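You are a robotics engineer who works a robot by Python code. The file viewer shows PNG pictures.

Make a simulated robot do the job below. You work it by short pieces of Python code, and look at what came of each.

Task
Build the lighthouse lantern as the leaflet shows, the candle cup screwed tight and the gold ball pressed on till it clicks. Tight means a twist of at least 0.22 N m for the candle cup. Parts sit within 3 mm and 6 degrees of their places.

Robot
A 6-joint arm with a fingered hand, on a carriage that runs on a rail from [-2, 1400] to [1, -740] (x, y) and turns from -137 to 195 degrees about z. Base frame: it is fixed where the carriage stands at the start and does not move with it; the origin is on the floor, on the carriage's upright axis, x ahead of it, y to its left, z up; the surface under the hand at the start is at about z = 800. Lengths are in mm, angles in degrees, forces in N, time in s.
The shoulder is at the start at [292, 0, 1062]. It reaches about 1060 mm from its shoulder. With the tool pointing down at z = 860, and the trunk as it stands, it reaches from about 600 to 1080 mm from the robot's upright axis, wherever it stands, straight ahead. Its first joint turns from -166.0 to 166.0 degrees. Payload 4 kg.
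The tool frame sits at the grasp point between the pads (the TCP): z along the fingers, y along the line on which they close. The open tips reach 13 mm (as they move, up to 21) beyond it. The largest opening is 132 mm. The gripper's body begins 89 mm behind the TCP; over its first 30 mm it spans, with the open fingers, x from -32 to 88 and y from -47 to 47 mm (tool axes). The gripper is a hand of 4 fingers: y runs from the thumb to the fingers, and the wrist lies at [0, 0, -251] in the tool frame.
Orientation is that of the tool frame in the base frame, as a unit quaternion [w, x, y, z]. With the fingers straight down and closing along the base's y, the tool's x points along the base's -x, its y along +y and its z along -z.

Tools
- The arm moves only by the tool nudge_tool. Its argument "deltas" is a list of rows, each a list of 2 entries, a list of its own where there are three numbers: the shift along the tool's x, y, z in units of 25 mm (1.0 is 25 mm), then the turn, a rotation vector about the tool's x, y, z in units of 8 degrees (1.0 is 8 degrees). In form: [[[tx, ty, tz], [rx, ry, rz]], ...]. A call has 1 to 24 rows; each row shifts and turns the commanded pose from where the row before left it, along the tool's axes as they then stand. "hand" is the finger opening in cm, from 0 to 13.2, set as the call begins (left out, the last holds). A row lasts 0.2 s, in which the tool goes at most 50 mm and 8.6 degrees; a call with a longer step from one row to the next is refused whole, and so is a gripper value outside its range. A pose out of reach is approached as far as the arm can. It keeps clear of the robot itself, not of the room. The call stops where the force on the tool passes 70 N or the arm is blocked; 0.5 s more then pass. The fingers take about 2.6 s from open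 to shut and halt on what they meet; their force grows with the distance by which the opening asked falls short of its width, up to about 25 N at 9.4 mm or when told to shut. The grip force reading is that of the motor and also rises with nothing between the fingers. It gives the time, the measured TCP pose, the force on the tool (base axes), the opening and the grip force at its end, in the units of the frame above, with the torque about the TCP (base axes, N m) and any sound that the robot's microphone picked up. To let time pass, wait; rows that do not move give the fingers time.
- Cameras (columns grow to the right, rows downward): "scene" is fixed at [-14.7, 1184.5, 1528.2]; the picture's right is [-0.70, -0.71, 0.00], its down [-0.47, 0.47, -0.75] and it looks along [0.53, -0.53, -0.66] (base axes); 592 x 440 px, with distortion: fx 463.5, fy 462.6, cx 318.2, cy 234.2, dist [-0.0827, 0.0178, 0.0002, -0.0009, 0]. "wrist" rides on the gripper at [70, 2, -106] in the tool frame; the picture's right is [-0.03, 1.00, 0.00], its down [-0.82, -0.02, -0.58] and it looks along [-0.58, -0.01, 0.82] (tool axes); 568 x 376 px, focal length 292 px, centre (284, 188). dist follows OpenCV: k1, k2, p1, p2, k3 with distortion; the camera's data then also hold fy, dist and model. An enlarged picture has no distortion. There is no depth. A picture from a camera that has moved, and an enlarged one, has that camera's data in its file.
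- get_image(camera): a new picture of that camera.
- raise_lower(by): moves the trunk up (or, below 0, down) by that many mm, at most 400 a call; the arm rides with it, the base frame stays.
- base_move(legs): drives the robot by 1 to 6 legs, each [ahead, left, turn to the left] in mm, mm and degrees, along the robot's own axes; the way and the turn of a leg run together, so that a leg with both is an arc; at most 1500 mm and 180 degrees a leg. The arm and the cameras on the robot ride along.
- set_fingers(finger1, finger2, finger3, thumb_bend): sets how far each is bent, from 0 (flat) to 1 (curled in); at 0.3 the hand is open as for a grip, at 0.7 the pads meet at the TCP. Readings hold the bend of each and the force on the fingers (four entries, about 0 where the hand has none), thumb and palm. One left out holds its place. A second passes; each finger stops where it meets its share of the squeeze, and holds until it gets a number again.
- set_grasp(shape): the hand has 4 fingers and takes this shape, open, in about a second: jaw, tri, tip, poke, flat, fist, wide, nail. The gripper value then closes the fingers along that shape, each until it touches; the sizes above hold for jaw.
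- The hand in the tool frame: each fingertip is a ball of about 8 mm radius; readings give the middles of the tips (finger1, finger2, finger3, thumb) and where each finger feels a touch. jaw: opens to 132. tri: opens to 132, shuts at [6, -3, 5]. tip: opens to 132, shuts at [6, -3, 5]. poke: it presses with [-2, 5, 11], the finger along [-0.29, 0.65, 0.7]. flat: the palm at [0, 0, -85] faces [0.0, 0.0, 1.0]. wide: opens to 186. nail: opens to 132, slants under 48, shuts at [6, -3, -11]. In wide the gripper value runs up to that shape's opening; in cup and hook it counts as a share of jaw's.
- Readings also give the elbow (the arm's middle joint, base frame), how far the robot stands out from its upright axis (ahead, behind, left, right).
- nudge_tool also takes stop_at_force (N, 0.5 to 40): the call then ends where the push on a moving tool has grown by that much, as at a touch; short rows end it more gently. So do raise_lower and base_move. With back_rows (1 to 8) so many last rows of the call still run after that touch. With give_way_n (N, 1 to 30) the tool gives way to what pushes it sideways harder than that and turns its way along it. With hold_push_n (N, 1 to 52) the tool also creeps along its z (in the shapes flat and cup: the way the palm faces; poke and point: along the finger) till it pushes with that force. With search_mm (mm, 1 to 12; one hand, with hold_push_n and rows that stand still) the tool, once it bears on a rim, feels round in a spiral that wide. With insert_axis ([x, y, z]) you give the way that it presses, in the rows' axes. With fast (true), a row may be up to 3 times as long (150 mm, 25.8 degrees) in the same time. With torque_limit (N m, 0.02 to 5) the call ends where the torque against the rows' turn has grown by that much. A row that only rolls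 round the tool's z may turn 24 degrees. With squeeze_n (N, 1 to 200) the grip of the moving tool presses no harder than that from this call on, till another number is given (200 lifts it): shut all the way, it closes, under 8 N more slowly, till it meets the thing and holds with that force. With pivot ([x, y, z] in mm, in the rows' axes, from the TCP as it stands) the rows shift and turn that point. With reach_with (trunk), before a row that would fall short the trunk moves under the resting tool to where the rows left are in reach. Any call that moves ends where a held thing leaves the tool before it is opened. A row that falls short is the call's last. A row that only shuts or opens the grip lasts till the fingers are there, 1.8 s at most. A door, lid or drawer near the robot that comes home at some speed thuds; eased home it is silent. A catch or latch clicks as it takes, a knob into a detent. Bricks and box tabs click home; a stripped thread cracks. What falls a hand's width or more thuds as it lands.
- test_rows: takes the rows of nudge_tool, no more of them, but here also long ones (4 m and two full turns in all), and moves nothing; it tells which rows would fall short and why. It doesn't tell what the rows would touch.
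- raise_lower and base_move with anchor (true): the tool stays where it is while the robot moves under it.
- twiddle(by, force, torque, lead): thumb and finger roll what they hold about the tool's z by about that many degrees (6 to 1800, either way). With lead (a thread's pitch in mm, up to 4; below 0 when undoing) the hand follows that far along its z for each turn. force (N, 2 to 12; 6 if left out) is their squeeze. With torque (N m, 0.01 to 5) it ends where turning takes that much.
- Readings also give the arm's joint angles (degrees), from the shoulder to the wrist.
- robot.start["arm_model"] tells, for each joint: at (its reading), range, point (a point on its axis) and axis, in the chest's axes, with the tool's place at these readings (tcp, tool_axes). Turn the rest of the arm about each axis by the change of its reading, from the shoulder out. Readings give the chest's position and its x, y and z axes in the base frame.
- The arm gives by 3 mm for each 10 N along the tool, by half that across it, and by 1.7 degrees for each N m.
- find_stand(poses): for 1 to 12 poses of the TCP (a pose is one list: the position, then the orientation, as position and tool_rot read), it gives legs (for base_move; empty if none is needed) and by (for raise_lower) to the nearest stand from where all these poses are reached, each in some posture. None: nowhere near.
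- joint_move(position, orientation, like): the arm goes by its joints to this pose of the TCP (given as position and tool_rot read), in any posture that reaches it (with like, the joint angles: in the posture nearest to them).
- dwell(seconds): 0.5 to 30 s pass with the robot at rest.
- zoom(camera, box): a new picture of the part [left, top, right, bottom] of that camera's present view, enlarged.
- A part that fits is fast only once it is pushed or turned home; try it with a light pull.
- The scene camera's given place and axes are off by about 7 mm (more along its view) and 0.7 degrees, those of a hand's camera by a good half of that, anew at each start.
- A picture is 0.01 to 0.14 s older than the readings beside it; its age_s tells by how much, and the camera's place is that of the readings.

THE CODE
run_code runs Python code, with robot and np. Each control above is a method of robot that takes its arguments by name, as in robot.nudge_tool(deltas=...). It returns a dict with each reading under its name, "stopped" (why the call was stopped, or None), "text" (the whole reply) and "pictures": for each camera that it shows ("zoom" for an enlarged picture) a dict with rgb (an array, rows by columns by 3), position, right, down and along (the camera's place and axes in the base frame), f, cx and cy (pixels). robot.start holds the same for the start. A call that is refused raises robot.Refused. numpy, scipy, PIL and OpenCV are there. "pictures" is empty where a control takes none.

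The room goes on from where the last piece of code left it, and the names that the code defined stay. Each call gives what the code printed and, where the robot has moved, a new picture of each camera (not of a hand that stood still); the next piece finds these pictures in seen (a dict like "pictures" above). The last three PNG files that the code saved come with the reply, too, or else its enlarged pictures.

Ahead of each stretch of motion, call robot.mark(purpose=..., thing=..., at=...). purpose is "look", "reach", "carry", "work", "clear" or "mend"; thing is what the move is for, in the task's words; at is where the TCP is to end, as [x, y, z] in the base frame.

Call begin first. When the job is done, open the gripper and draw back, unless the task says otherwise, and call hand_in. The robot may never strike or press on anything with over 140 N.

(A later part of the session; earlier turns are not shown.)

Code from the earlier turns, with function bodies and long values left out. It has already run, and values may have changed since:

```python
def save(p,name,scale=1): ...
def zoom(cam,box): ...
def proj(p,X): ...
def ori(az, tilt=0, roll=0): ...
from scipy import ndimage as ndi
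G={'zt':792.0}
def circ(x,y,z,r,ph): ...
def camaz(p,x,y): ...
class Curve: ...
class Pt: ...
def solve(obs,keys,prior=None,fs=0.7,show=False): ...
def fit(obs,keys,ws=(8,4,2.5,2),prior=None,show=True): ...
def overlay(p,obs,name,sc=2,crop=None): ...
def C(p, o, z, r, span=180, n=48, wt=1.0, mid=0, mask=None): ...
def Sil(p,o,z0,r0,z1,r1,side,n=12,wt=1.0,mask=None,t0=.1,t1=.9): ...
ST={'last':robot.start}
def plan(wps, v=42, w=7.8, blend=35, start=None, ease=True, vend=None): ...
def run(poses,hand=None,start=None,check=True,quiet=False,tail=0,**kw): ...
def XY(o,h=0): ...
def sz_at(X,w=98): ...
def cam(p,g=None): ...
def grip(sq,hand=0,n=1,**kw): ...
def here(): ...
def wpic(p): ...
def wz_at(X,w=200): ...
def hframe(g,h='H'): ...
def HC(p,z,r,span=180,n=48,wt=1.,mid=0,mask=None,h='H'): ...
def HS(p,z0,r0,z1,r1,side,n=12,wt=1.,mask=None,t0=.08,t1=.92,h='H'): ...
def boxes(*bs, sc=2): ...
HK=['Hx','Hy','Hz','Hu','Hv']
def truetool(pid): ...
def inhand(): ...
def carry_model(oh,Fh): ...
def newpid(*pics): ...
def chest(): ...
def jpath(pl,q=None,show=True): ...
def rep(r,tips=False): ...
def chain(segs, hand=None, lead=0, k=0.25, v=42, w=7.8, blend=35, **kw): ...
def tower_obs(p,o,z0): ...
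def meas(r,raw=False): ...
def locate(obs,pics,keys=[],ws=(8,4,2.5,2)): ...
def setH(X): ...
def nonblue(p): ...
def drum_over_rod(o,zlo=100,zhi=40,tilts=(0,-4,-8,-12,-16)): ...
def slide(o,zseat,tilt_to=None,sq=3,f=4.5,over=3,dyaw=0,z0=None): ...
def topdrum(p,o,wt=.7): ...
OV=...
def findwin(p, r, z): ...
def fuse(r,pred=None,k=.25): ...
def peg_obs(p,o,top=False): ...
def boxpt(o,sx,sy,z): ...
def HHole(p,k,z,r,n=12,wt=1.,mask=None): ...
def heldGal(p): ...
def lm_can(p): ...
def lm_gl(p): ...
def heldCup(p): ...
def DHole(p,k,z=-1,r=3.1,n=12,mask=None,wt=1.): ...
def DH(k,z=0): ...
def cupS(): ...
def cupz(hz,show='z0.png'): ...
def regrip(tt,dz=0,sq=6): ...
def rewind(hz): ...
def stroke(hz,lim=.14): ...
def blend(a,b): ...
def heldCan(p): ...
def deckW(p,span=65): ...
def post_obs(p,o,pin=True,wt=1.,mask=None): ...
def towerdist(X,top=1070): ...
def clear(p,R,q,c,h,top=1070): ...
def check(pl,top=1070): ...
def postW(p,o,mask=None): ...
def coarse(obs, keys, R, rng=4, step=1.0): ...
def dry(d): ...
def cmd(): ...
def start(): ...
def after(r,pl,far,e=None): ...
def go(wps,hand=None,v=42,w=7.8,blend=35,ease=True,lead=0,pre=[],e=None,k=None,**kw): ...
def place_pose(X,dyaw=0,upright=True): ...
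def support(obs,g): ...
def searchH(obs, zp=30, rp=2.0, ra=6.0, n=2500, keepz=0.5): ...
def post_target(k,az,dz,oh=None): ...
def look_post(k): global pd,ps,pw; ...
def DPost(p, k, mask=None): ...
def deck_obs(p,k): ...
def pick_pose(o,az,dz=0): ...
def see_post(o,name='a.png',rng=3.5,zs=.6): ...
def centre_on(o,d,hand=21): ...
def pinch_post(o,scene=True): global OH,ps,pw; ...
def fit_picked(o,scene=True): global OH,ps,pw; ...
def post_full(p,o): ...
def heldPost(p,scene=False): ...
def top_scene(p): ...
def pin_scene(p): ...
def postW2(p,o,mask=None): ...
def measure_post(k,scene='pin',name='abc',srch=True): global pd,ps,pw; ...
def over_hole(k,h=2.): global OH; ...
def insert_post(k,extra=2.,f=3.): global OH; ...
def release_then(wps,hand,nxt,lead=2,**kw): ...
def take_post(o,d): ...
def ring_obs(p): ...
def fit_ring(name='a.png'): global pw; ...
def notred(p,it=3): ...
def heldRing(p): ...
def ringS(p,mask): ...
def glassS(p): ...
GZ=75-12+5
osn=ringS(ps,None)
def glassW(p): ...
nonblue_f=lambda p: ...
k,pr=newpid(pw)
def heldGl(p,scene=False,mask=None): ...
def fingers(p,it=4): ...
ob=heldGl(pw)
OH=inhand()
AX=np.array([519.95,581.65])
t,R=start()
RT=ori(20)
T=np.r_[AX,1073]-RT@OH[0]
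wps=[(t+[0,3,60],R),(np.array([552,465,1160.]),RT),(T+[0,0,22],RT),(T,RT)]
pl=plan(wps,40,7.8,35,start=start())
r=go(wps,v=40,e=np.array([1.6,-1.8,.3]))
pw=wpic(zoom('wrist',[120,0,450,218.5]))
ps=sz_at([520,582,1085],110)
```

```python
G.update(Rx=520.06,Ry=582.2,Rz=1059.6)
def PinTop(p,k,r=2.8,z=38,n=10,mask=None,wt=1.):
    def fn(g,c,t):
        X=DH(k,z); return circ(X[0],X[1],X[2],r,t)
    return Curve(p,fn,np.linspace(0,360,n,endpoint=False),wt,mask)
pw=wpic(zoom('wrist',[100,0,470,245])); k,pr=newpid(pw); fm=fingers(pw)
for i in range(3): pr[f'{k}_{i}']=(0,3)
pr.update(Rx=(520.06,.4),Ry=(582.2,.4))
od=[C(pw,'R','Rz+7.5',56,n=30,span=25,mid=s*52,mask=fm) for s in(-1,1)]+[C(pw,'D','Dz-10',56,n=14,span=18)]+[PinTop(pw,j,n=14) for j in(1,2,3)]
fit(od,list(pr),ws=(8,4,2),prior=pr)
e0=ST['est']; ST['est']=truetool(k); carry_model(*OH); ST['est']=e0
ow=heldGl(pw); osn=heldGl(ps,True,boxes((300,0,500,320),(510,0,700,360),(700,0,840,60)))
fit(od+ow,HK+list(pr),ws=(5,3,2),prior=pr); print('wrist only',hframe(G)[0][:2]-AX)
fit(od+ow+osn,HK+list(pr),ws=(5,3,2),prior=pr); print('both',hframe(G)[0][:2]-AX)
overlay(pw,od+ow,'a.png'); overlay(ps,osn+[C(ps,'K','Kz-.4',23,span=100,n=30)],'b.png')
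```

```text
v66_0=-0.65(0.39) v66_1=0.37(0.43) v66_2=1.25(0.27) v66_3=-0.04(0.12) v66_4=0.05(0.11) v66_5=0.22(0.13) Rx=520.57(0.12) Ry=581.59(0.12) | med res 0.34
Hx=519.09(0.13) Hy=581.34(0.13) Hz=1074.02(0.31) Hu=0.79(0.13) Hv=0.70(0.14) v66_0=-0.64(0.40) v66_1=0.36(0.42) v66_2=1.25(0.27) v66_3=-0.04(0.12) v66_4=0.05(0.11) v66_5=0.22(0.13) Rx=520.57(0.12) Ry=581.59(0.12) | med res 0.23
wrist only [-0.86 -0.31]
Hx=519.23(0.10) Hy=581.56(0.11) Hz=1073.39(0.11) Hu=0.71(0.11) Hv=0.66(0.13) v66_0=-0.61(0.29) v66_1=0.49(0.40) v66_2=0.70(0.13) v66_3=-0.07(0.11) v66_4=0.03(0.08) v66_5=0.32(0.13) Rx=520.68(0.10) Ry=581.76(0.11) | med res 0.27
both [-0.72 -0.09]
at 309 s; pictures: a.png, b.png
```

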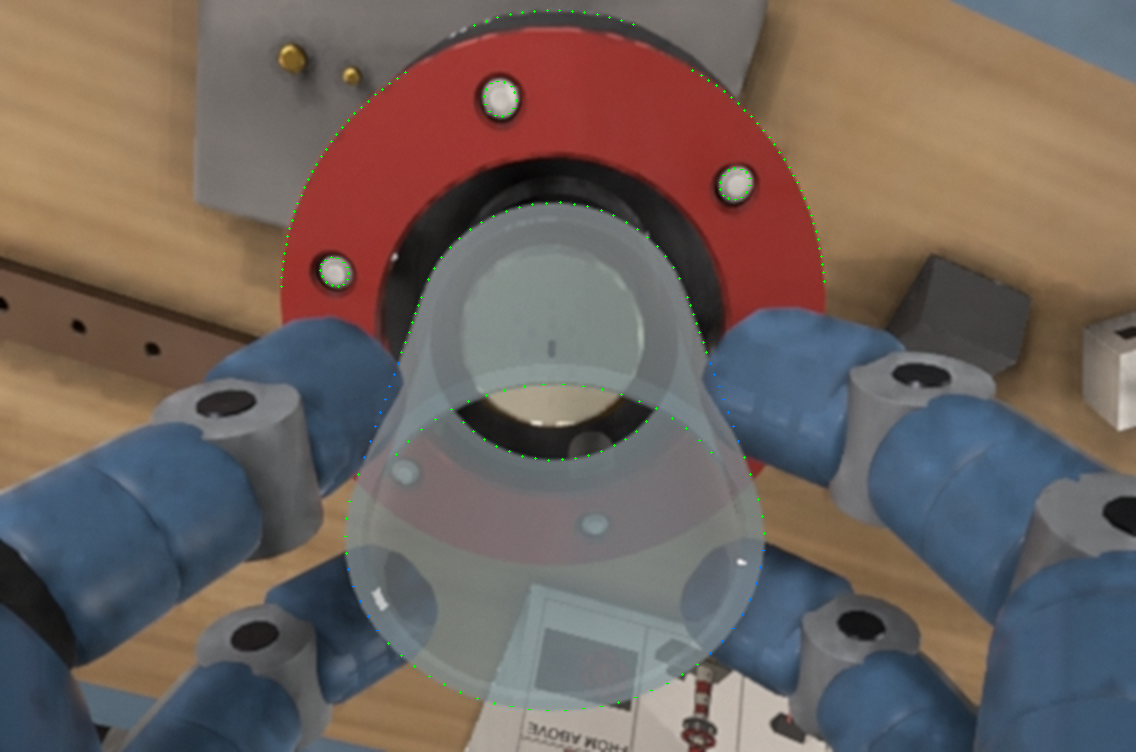

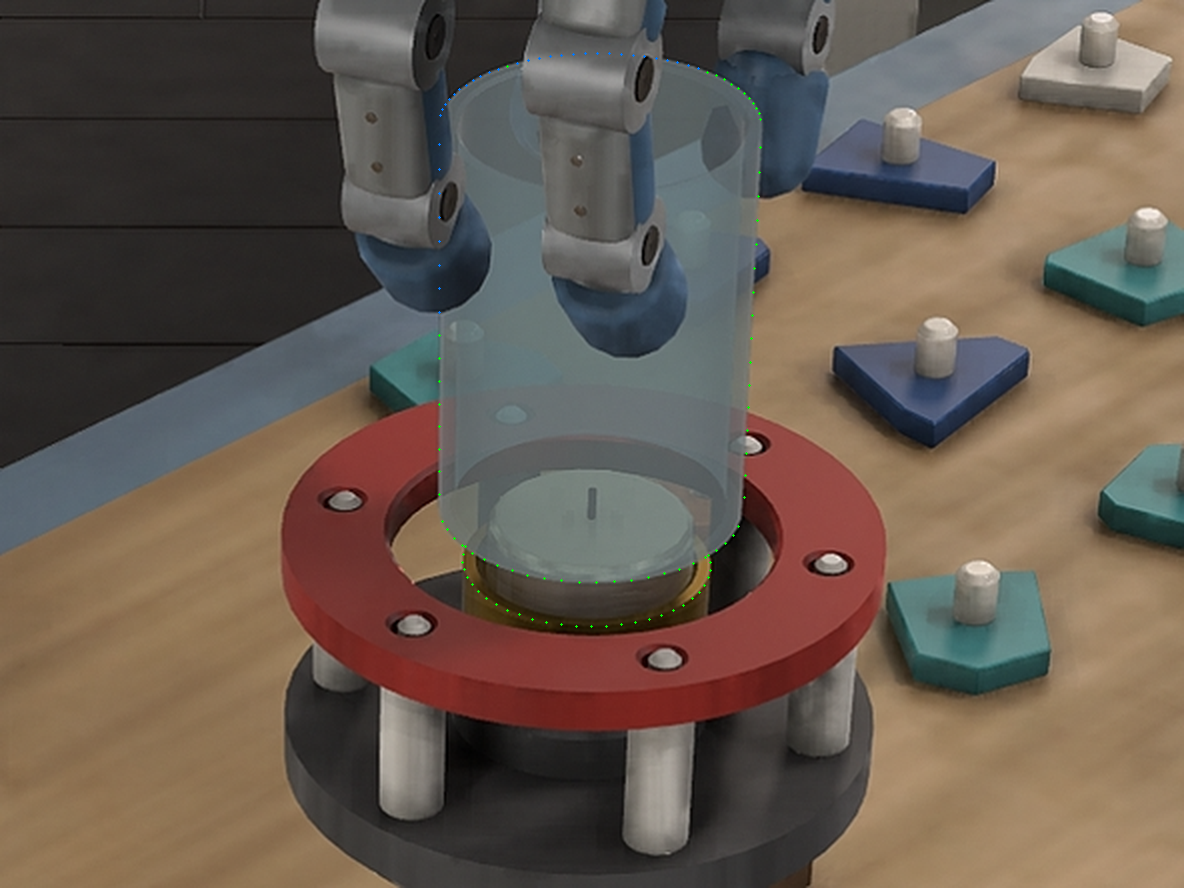

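```python
ST['est']=truetool(k); OH=inhand(); t,R=start()
pl=[place_pose(np.r_[AX+[.1,.1],z]) for z in(1069,1064,1059,1054,1049,1044,1040.5,1038,1034,1031,1029,1027.3)]
e=t-ST['cmd'][0]; r=run(pl,start=(t,R),stop_at_force=3.); after(r,pl,False,e); carry_model(*OH); print('est',ST['est'][0],'bottom',hframe(G)[0])
ps=sz_at([520,582,1060],110); save(ps,'c.png',2); pw=wpic(zoom('wrist',[100,0,470,245])); save(pw,'a.png',2)
```

```text
t 312.6 p [ 517.5  583.  1095.8] ori [19.92  0.85  0.2 ] F [-0.7, 0.4, -0.2] T [-0.04, -0.01, -0.01] w 41.2 ff [7.1, 7.5, 6.7, 0.1, 7.8, 0.0] q [  73.2    8.7  105.6    0.6   65.1 -104.2] ["stopped in row 12: the force on the tool changed by as much as was asked; the commanded pose now lies on the row's line, as far along as the tool got"]
est [ 518.75  581.3  1097.43] bottom [ 519.92  582.06 1029.48]
at 313 s; pictures: scene, wrist, c.png, a.png
```

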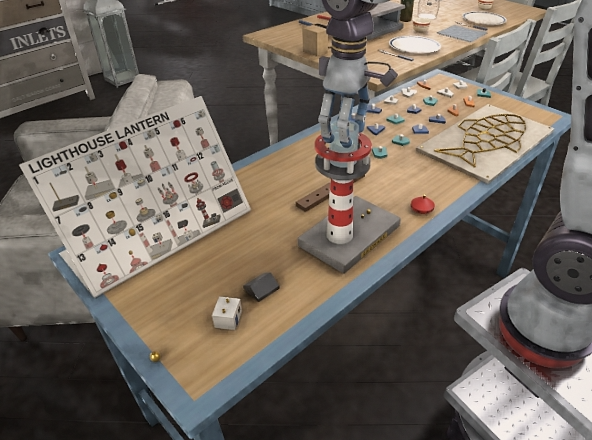

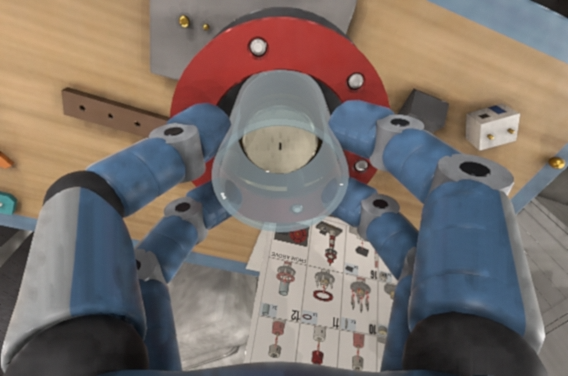

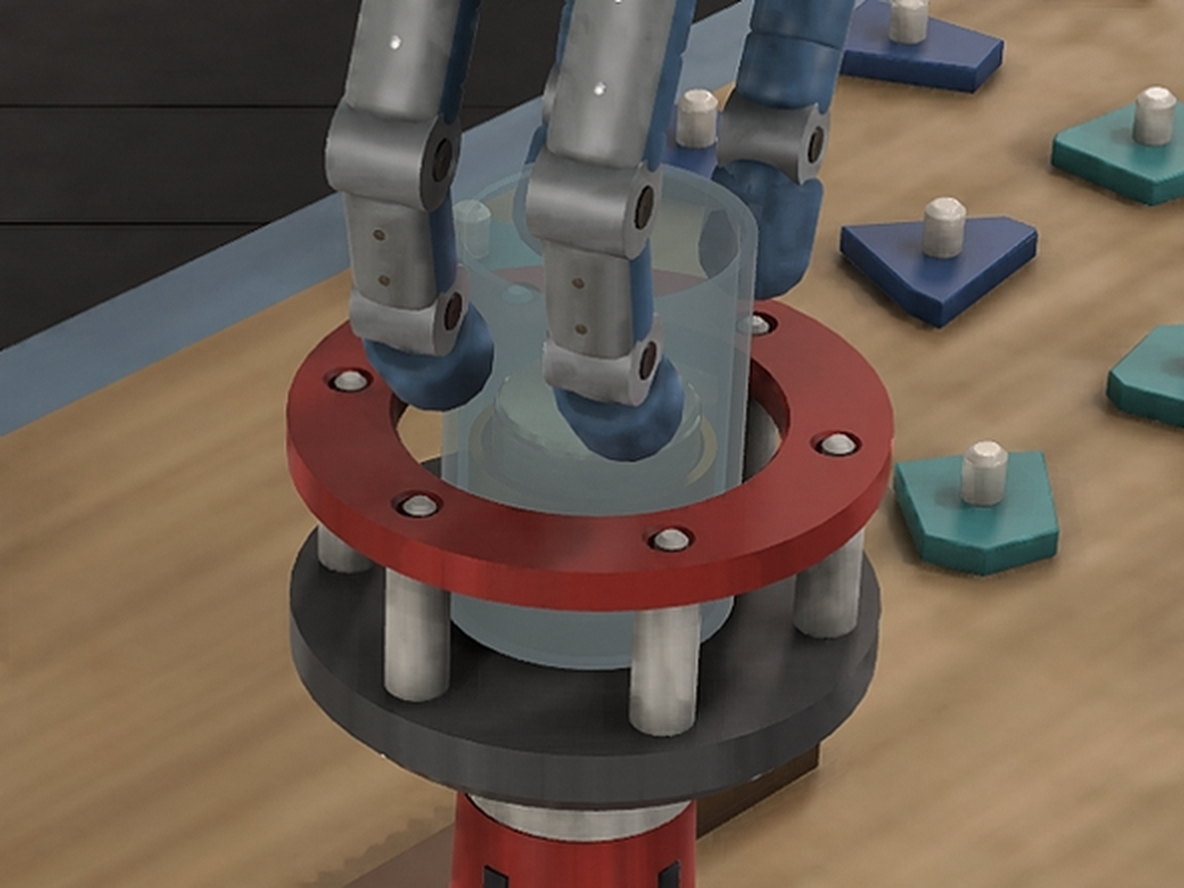

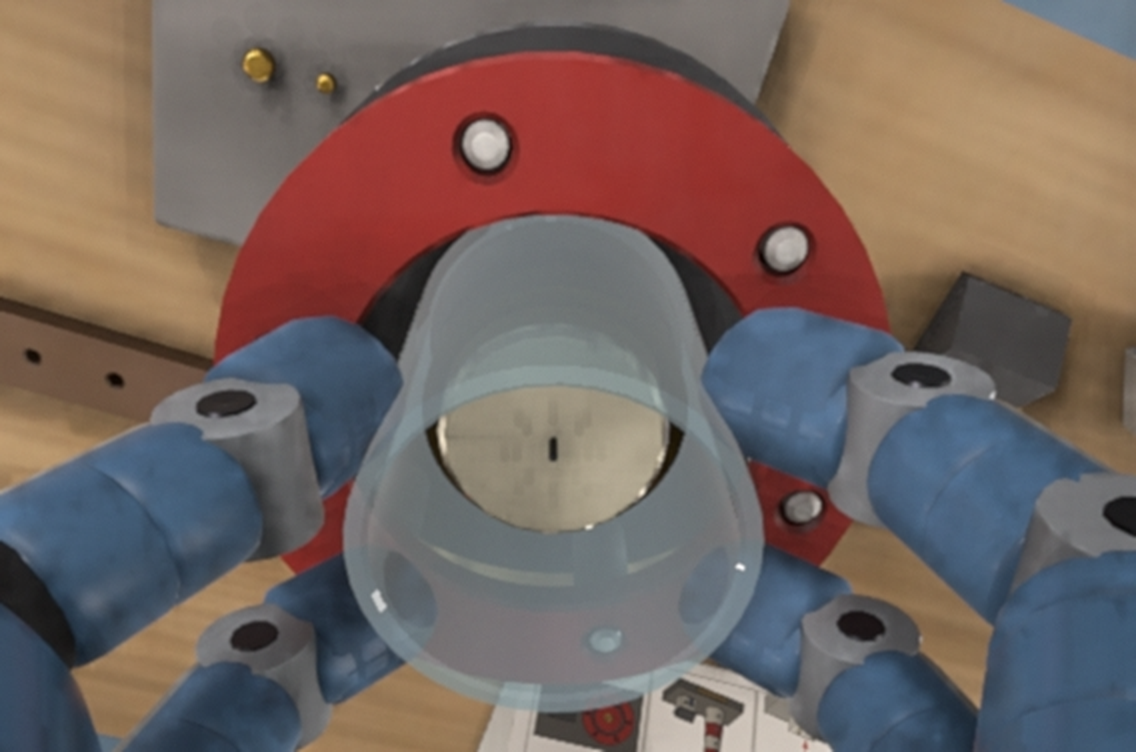

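```python
pc=sz_at([462,335,815],50); save(pc,'a.png',2)
save(zoom('scene',[90,205,190,280]),'b.png',2)
print([k for k in OV]); save(OV['cap'],'c.png',2)
```

```text
['pegs', 'glass', 'can', 'house', 'ballW', 'ball2', 'house2', 'cap', 'glass2', 'cup', 'house3', 'house4', 'ball3', 'p1', 'p45', 'glassW', 'glassWz']
at 313 s; pictures: a.png, b.png, c.png
```

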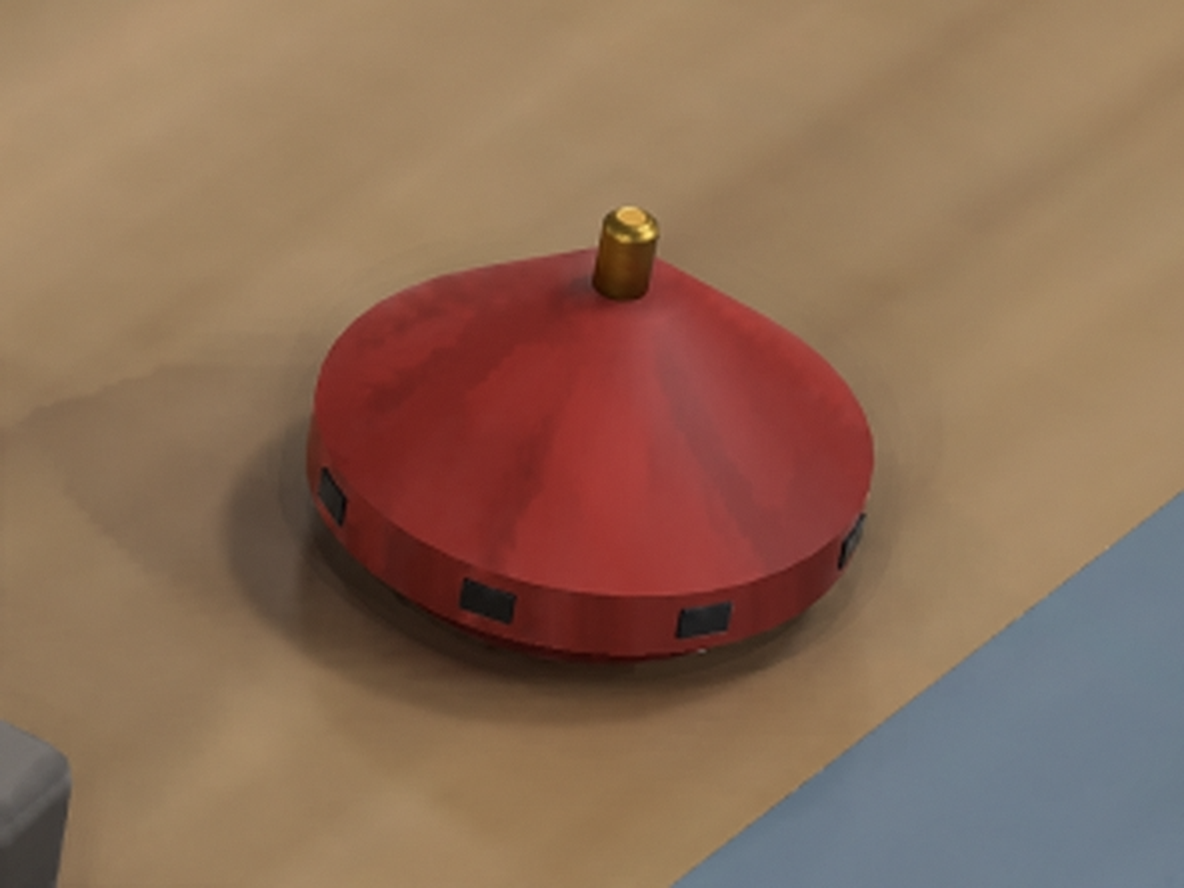

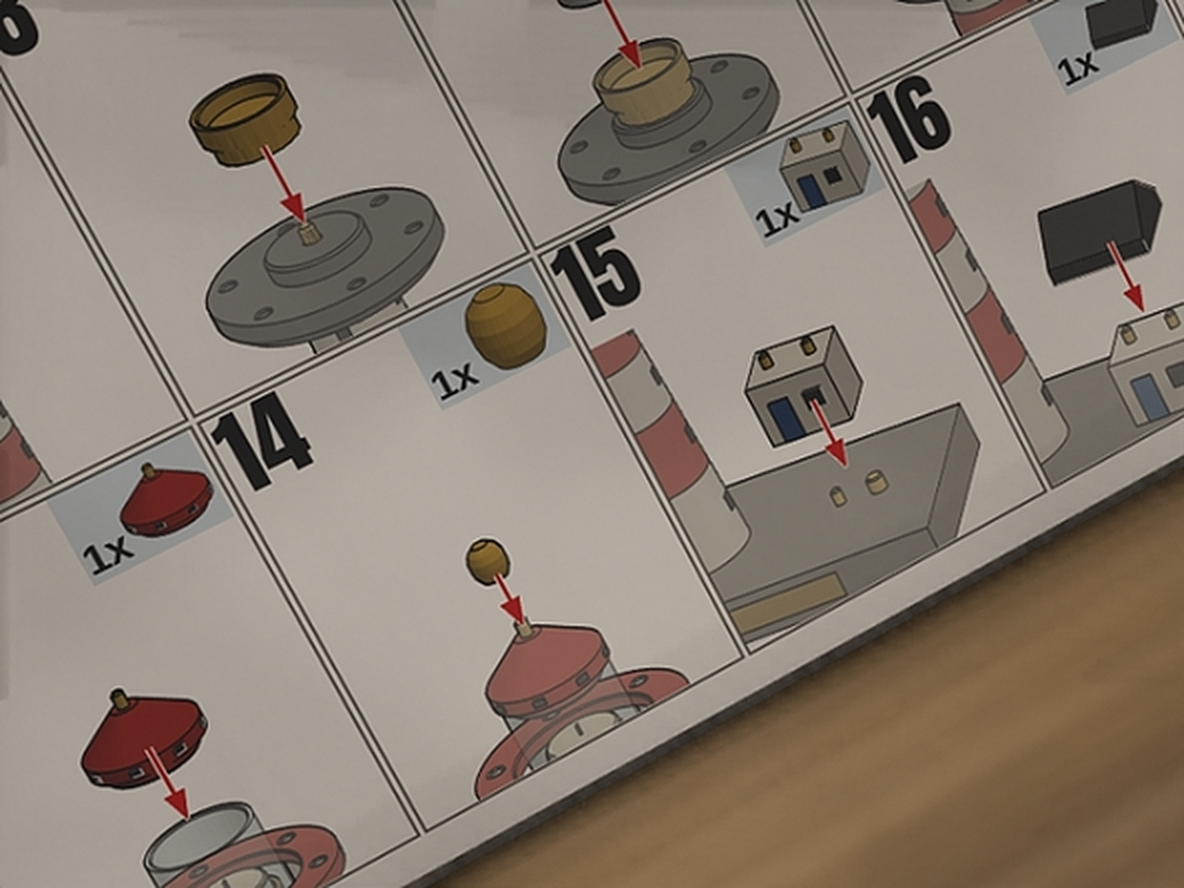

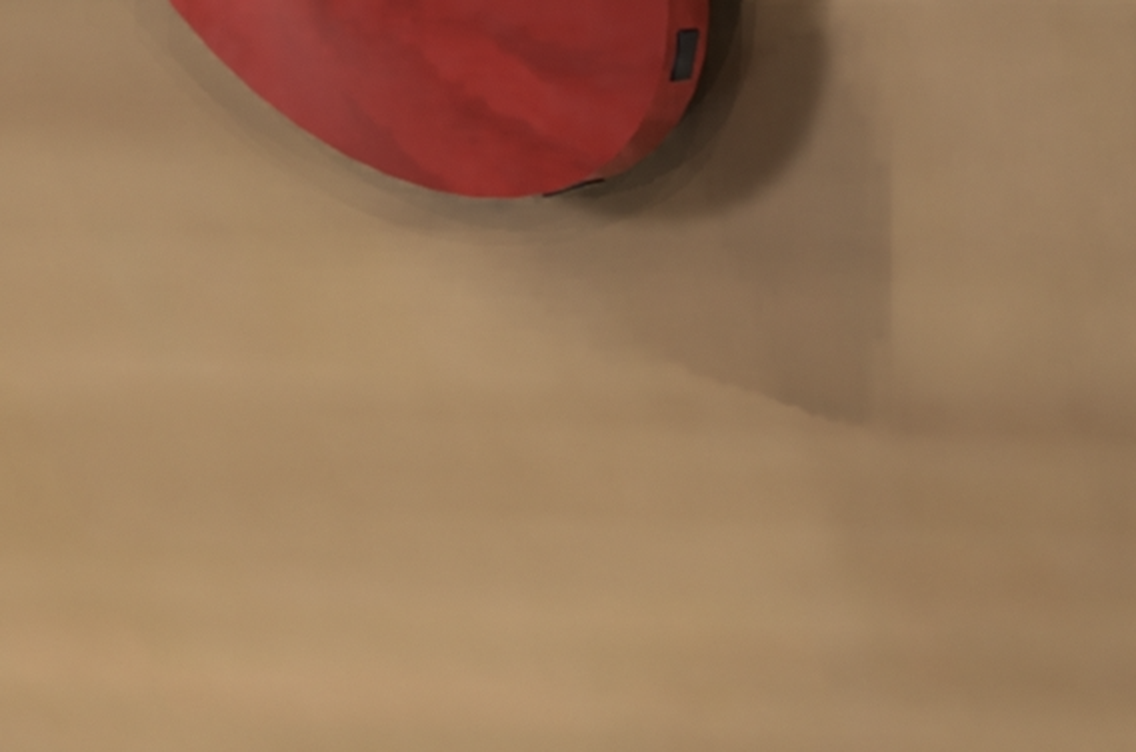

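```python
G.update(capx=462.,capy=335.,capr=31.,cs=8.,cb=16.,cc=36.,cp=46.,cpr=3.2,csr=24.5)
pts=[Pt(pc,lambda g:np.array([g['capx'],g['capy'],g['zt']+g['cp']]),(631,216),2.),Pt(pc,lambda g:np.array([g['capx'],g['capy'],g['zt']+g['cc']]),(621,281),1.)]
def cpt(z,a): return lambda g: circ(g['capx'],g['capy'],g['zt']+g[z],g['capr'],np.array(camaz(pc,g['capx'],g['capy'])+a))
pts+=[Pt(pc,cpt('cb',0),(575,592),.3),Pt(pc,cpt('cs',0),(568,650),.3),Pt(pc,cpt('cb',90),(872,468),.3),Pt(pc,cpt('cb',-90),(316,402),.3)]
solve(pts,['capx','capy','capr','cb','cc','cp'],prior={'cb':(16,1)},show=True)
def capS(p): return [C(p,'cap','zt+cb','capr',span=125,n=50),C(p,'cap','zt+cs','capr',span=25,mid=-55,n=12),C(p,'cap','zt+cs','capr',span=25,mid=55,n=12),C(p,'cap','zt+cs','capr',span=25,n=12,wt=.5)]+[Sil(p,'cap','zt+cc','cpr','zt+cp','cpr',s,n=6,t0=.2,t1=.75) for s in(-1,1)]+[C(p,'cap','zt+cc','cpr',span=60,n=8),C(p,'cap','zt+cp-1.4','cpr',span=50,mid=180,n=6),C(p,'cap','zt','csr',span=15,n=8,wt=.5)]
ob=capS(pc); fit(ob,['capx','capy','capr','cb','cs','cc','cp','cpr'],ws=(8,5,3,2),prior={'cs':(8,2)}); overlay(pc,ob,'a.png')
pl1=zoom('scene',[88,244,162,299]); save(pl1,'b.png',2)
save(zoom('wrist',[240,210,400,316]),'c.png',2)
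```

```text
capx=463.75(0.40) capy=331.87(0.69) capr=29.87(0.37) cb=15.93(0.54) cc=35.75(0.59) cp=44.34(0.56) | med res 0.24
capx=463.07(0.11) capy=332.77(0.19) capr=29.87(0.03) cb=16.99(0.17) cs=9.06(0.17) cc=36.01(0.18) cp=43.62(0.21) cpr=2.92(0.04) | med res 0.15
at 313 s; pictures: a.png, b.png, c.png
```

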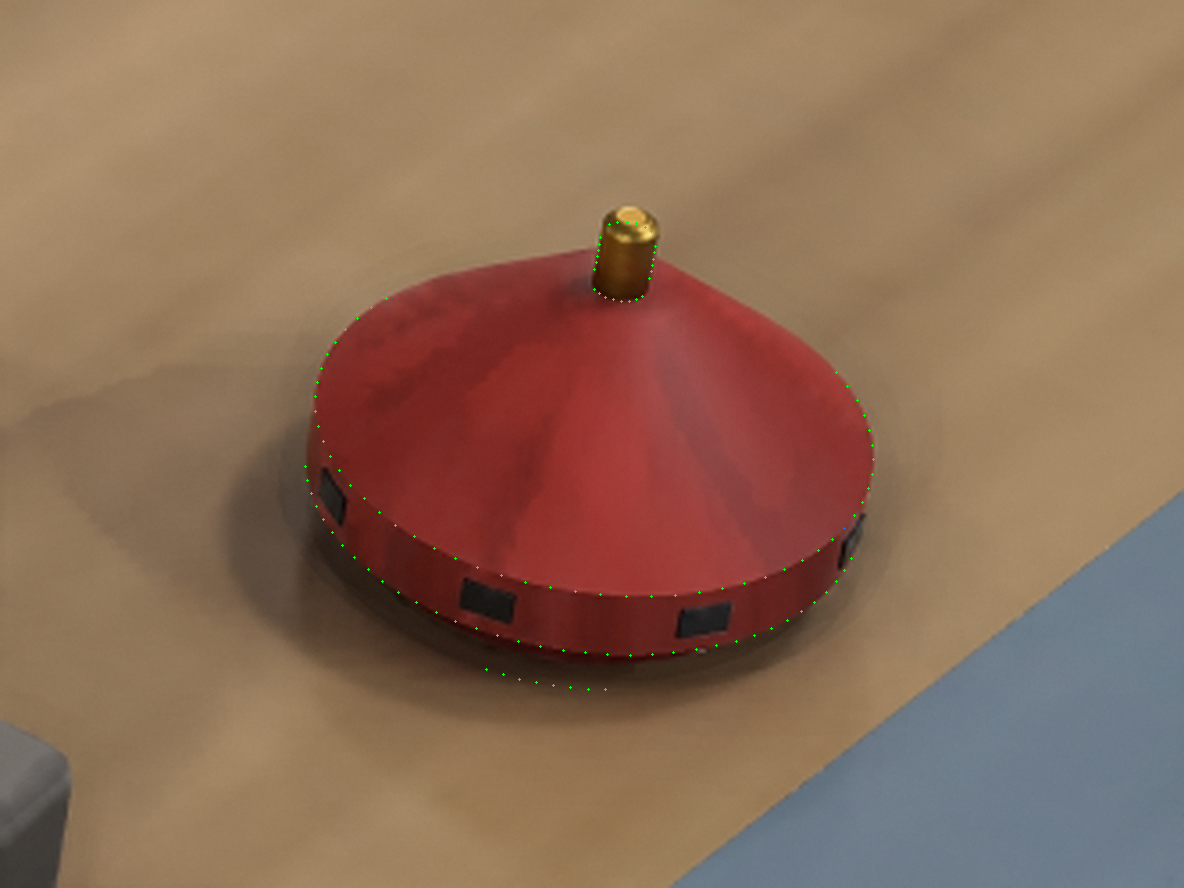

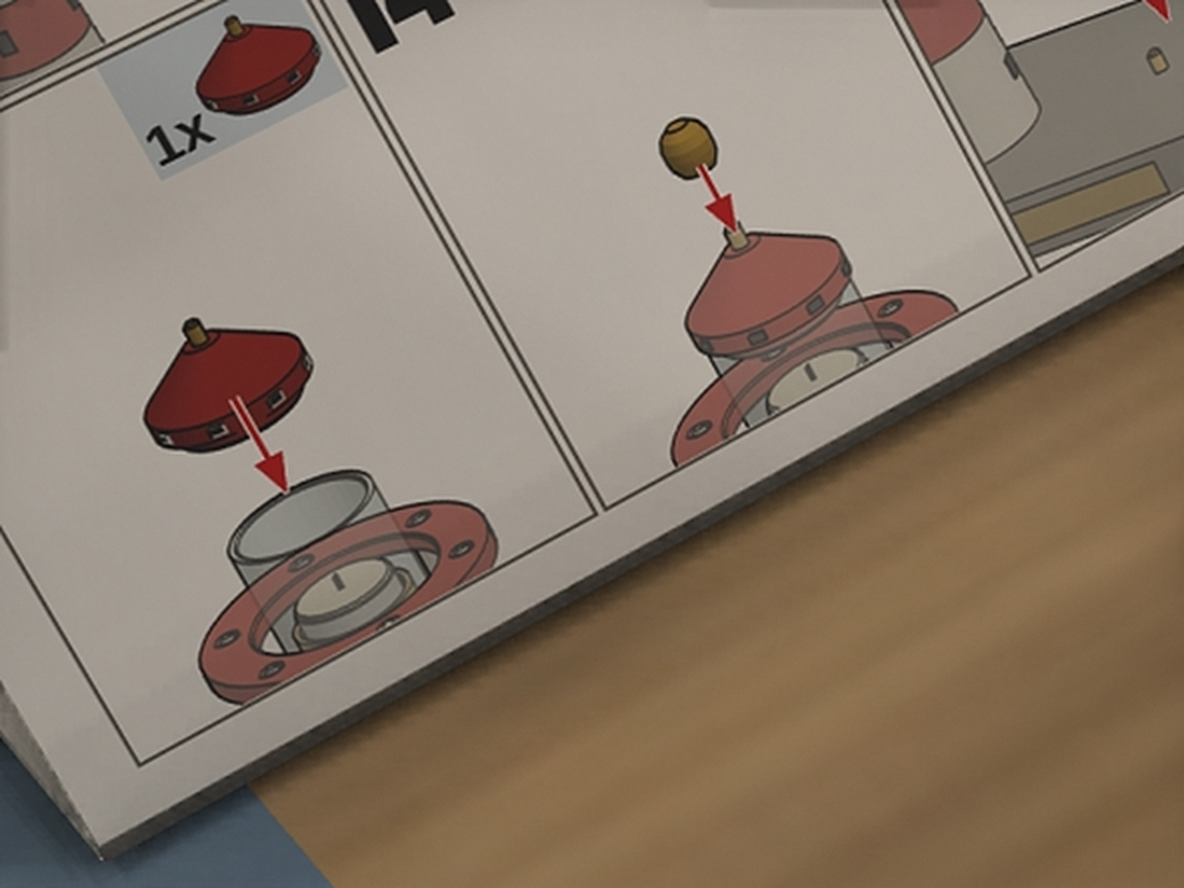

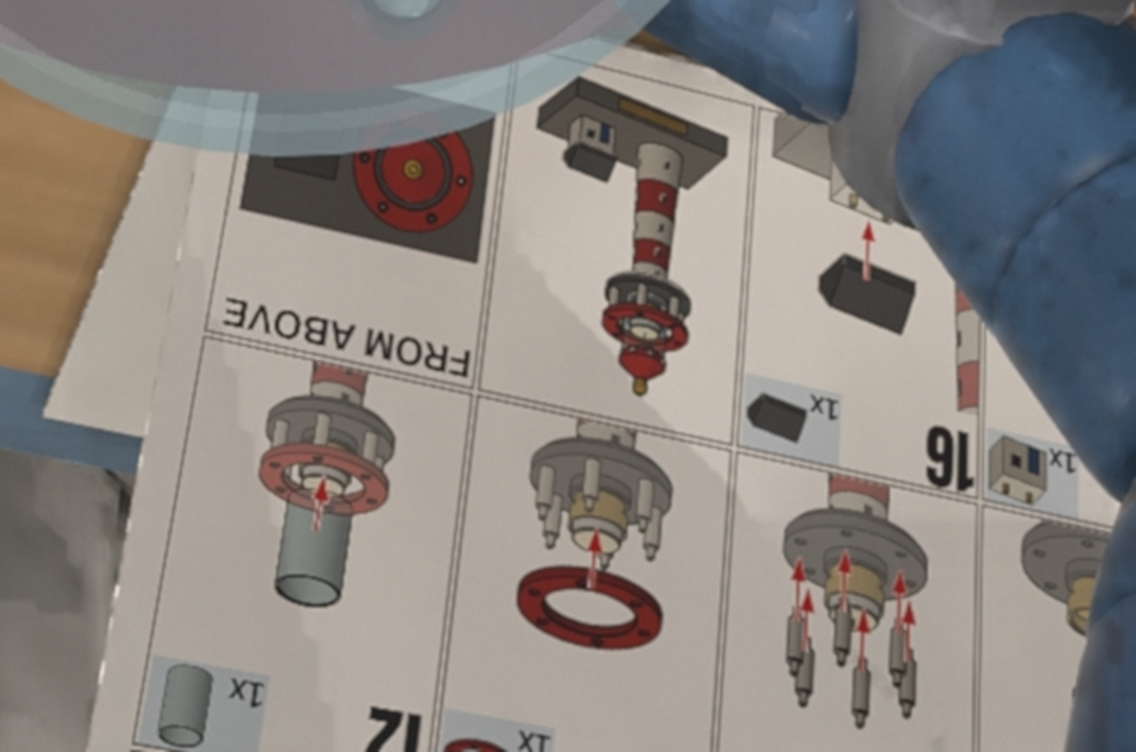

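```python
def cyl_az(p,uv,o,r,sc=2):
    c=cam(p); a=np.arange(0,360,.25); best=None
    for z in np.arange(5,20,.25):
        X=circ(G[o+'x'],G[o+'y'],G['zt']+z,r,a); vis=np.cos(np.radians(a-camaz(p,G[o+'x'],G[o+'y'])))>0
        d=np.linalg.norm(proj(c,X)*sc-np.array(uv),axis=1)+1e3*~vis; i=d.argmin()
        if best is None or d[i]<best[0]: best=(d[i],a[i],z)
    return best
V=[cyl_az(pc,uv,'cap',30.2) for uv in[(332,497),(488,600),(704,620),(852,540)]]; print(V,[v[1]%45 for v in V])
G.update(capx=464.5,capy=330.5)
t,R=start(); RT=ori(20); T=XY('cap',34)
wps=[(t+[0,0,42],R),(np.array([485,425,1110.]),RT),(T+[2,6,70],RT),(T,RT)]
pl=plan(wps,42,7.8,35,start=start()); cl=check(pl,1105); print(T,[p.round(0) for p,_ in pl])
```

```text
[(np.float64(0.5089431191407221), np.float64(60.5), np.float64(13.5)), (np.float64(0.5892766272876041), np.float64(105.0), np.float64(13.5)), (np.float64(0.8975285837136142), np.float64(149.25), np.float64(13.5)), (np.float64(0.09501023411065698), np.float64(192.75), np.float64(14.0))] [np.float64(15.5), np.float64(15.0), np.float64(14.25), np.float64(12.75)]
end [ 105.   30.  122.    0.   27. -136.    0.] min|J6| 27.0 J5 -0.0 1.0 J7 -136.0 -104.0 max step [5. 4. 3. 0. 5. 5.] err 0.0 rows 14
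   clearance forearm,wrist,hand [155. 120.  37.] at rows [13  0  3]
[464.5  330.5  832.83] [array([ 519.,  581., 1117.]), array([ 515.,  564., 1136.]), array([ 507.,  526., 1129.]), array([ 498.,  487., 1122.]), array([ 490.,  449., 1114.]), array([ 484.,  421., 1094.]), array([ 481.,  404., 1060.]), array([ 477.,  388., 1023.]), array([474., 372., 987.]), array([471., 357., 950.]), array([468., 342., 913.]), array([466., 334., 875.]), array([465., 332., 847.]), array([464., 330., 833.])]
at 313 s; pictures: none, as the robot has not moved
```

```python
RT=ori(24); wps=[(t+[0,0,46],R),(np.array([485,425,1112.]),ori(22)),(T+[2,6,70],RT),(T,RT)]
r=release_then(wps,80,dict(was='glass',purpose='reach',thing='cap',at=list(XY('cap',17))),e=np.array([1.6,-1.8,1.]))
ps=sz_at([520,582,1065],110); G.update(Gx=AX[0],Gy=AX[1]); 
def seatedGl(p,mask=None): return [C(p,'G','Dz+glh',28,span=85,mid=180,n=30,mask=mask),C(p,'G','Dz',28,span=16,mid=-8,n=10,mask=mask)]+[Sil(p,'G','Dz+45',28,'Dz+glh',28,s,n=12,mask=mask) for s in(-1,1)]
ob=seatedGl(ps); fit(ob,['Gx','Gy'],ws=(5,3,2)); overlay(ps,ob,'c.png')
pw=wz_at(XY('cap',20),220); save(pw,'a.png',2); pc2=sz_at(XY('cap',20),70); save(pc2,'b.png',2)
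```

```text
opened 77.6 314.2
t 317.4 p [462.4 332.  829. ] ori [24.01  0.14  0.09] F [-0.5, -0.1, -0.5] T [0.0, -0.01, 0.01] w 78.0 ff [0.0, 0.0, 0.0, 0.1, 0.1, 0.0] q [ 105.3   30.3  122.9    0.2   26.7 -140.4] []
  est [464.39 330.59 832.58] [23.98  0.02 -0.01] reading-cmd [-0.39 -0.39 -2.58]
Gx=520.24(0.10) Gy=580.91(0.10) | med res 0.23
at 317 s; pictures: scene, wrist, c.png, a.png, b.png
```

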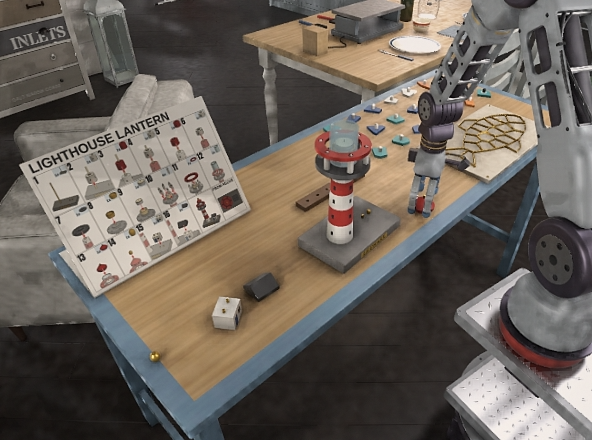

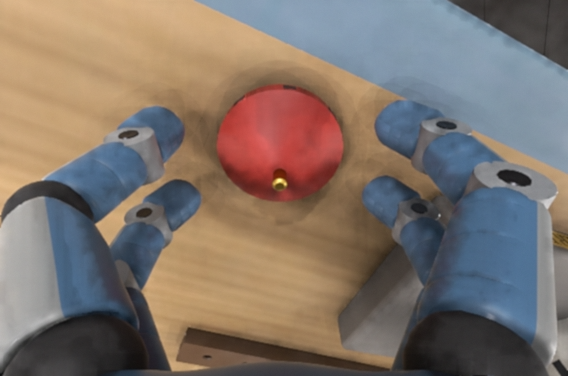

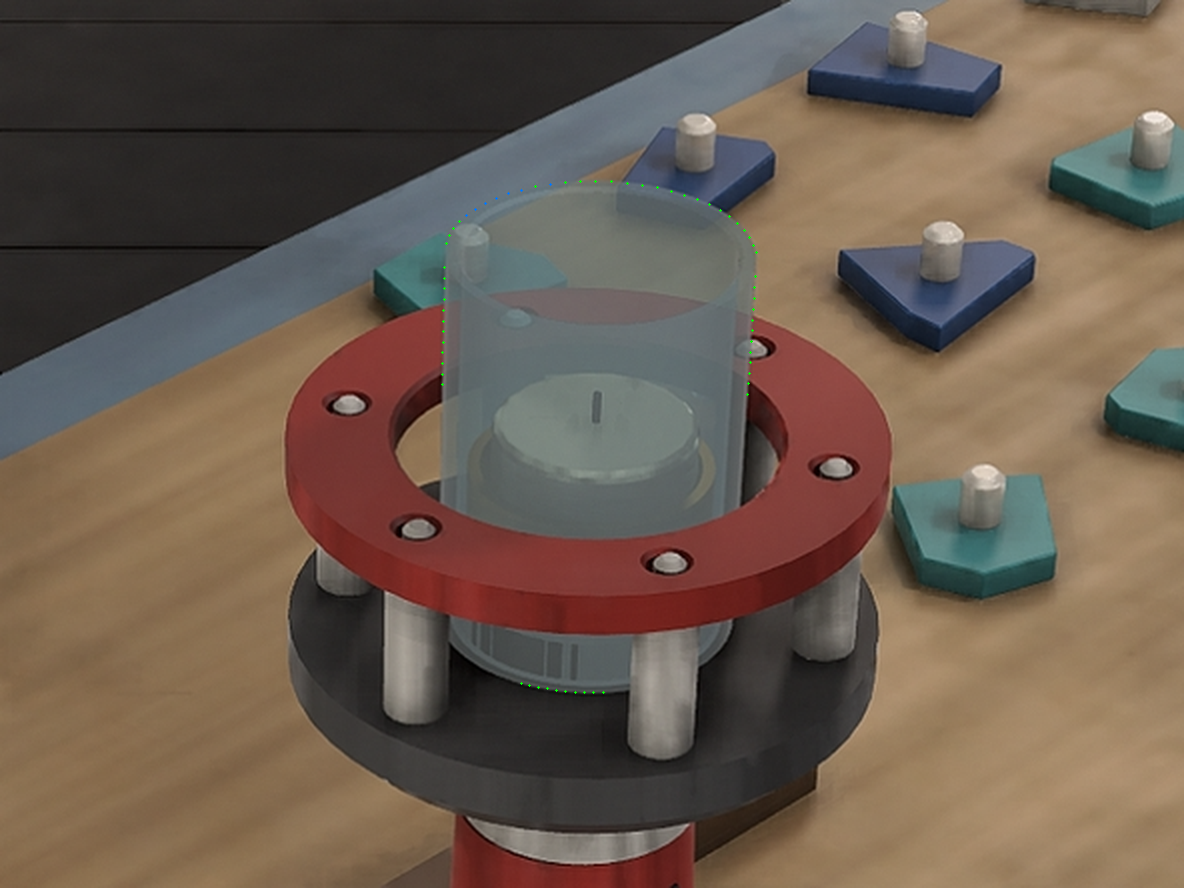

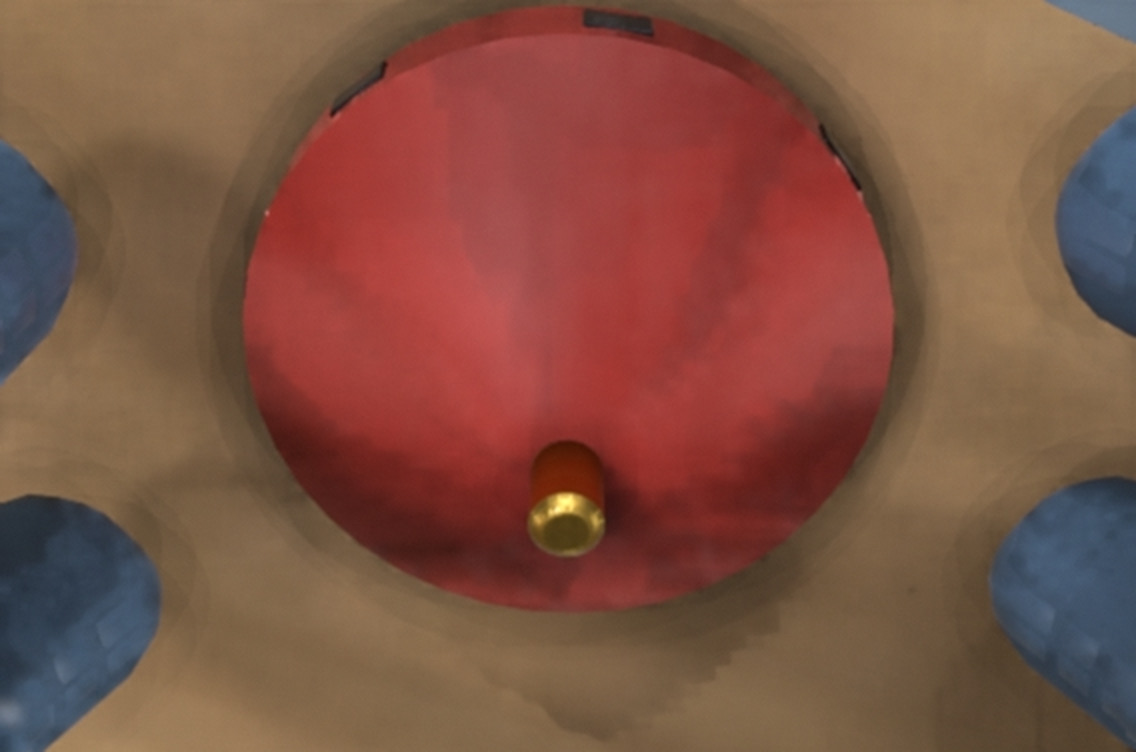

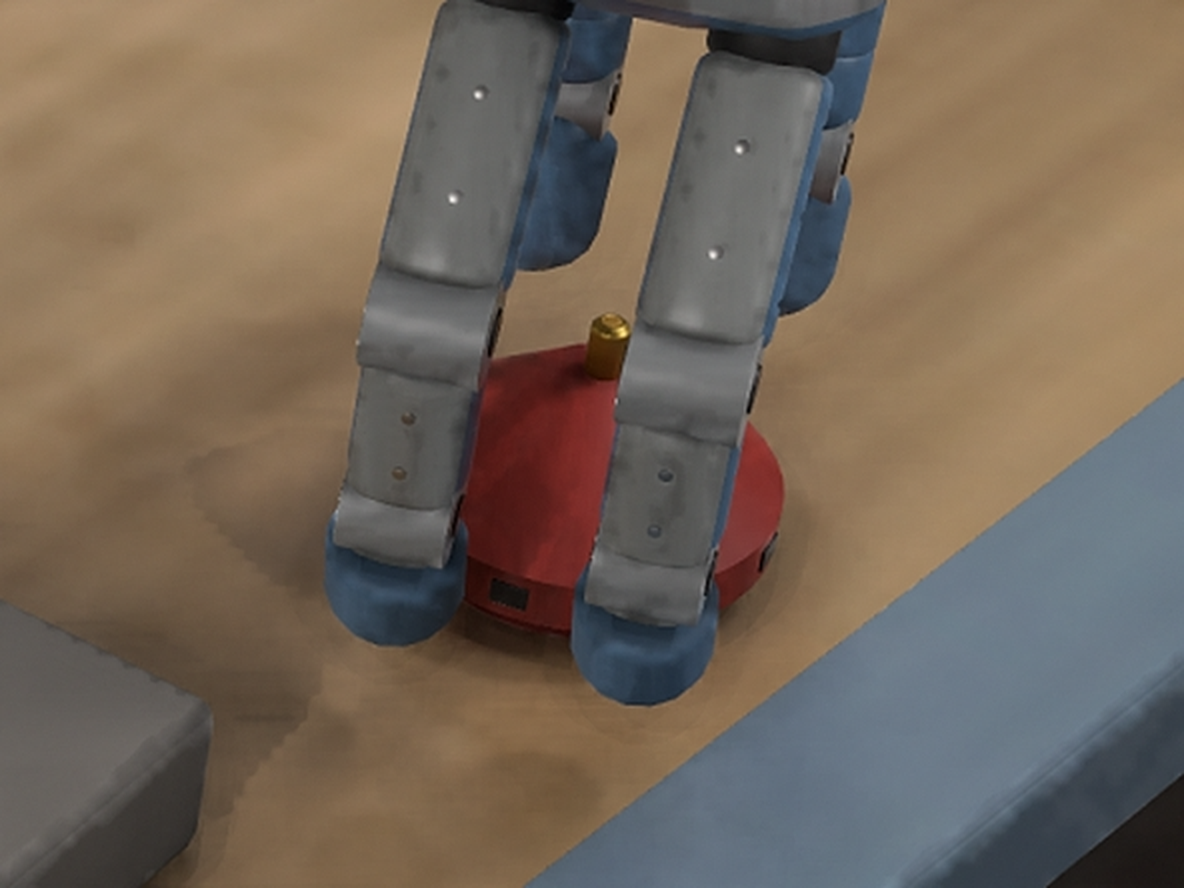

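```python
pw=wz_at(XY('cap',14),230); k,pr=newpid(pw)
G.update(cs=7.5,cb=15.5,cc=34.5,cp=43.5,cpr=2.9)
def capW(p): return [C(p,'cap','zt+cb','capr',span=115,mid=180,n=50),C(p,'cap','zt+cb','capr',span=30,n=14,wt=.7),C(p,'cap','zt+cs','capr',span=25,n=14),C(p,'cap','zt+cp-1.2','cpr',span=100,mid=180,n=14),C(p,'cap','zt+cc','cpr',span=60,n=8)]
ow=capW(pw); osn=capS(pc)[:-2]+[Pt(pc,lambda g:np.array([g['capx'],g['capy'],g['zt']+g['cp']]),(631,216),2.)]
coarse(ow,[k+'_0',k+'_1'],None,3,.5)
for i in(0,1): pr[f'{k}_{i}']=(0,1.8)
pr[k+'_2']=(0,1.)
fit(ow+osn,['capx','capy','capr','cb','cs','cc','cp','cpr']+list(pr),ws=(10,6,3,2),prior=pr); overlay(pw,ow,'a.png'); overlay(pc,osn+[C(pc,'cap','zt','csr',span=30,n=12),C(pc,'cap','zt+1','csr',span=30,n=12)],'b.png')
ST['est']=truetool(k); t,R=here(); print('band top/bottom in tool',R.T@(XY('cap',G['cb'])-t),R.T@(XY('cap',G['cs'])-t),'TCP over table',t[2]-G['zt'],'est-cmd',t-ST['cmd'][0])
```

```text
capx=463.73(0.66) capy=331.61(1.18) capr=29.90(0.05) cb=15.98(0.99) cs=8.06(1.01) cc=35.09(0.97) cp=44.30(0.96) cpr=2.94(0.03) v67_0=-1.43(0.63) v67_1=0.81(1.21) v67_2=-0.79(0.83) v67_3=0.06(0.08) v67_4=-0.24(0.10) v67_5=0.01(0.12) | med res 0.15
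band top/bottom in tool [-0.26 -0.06 17.27] [-0.23 -0.05 25.19] TCP over table 33.24884845340125 est-cmd [ 0.6  -0.86  0.51]
at 317 s; pictures: a.png, b.png
```

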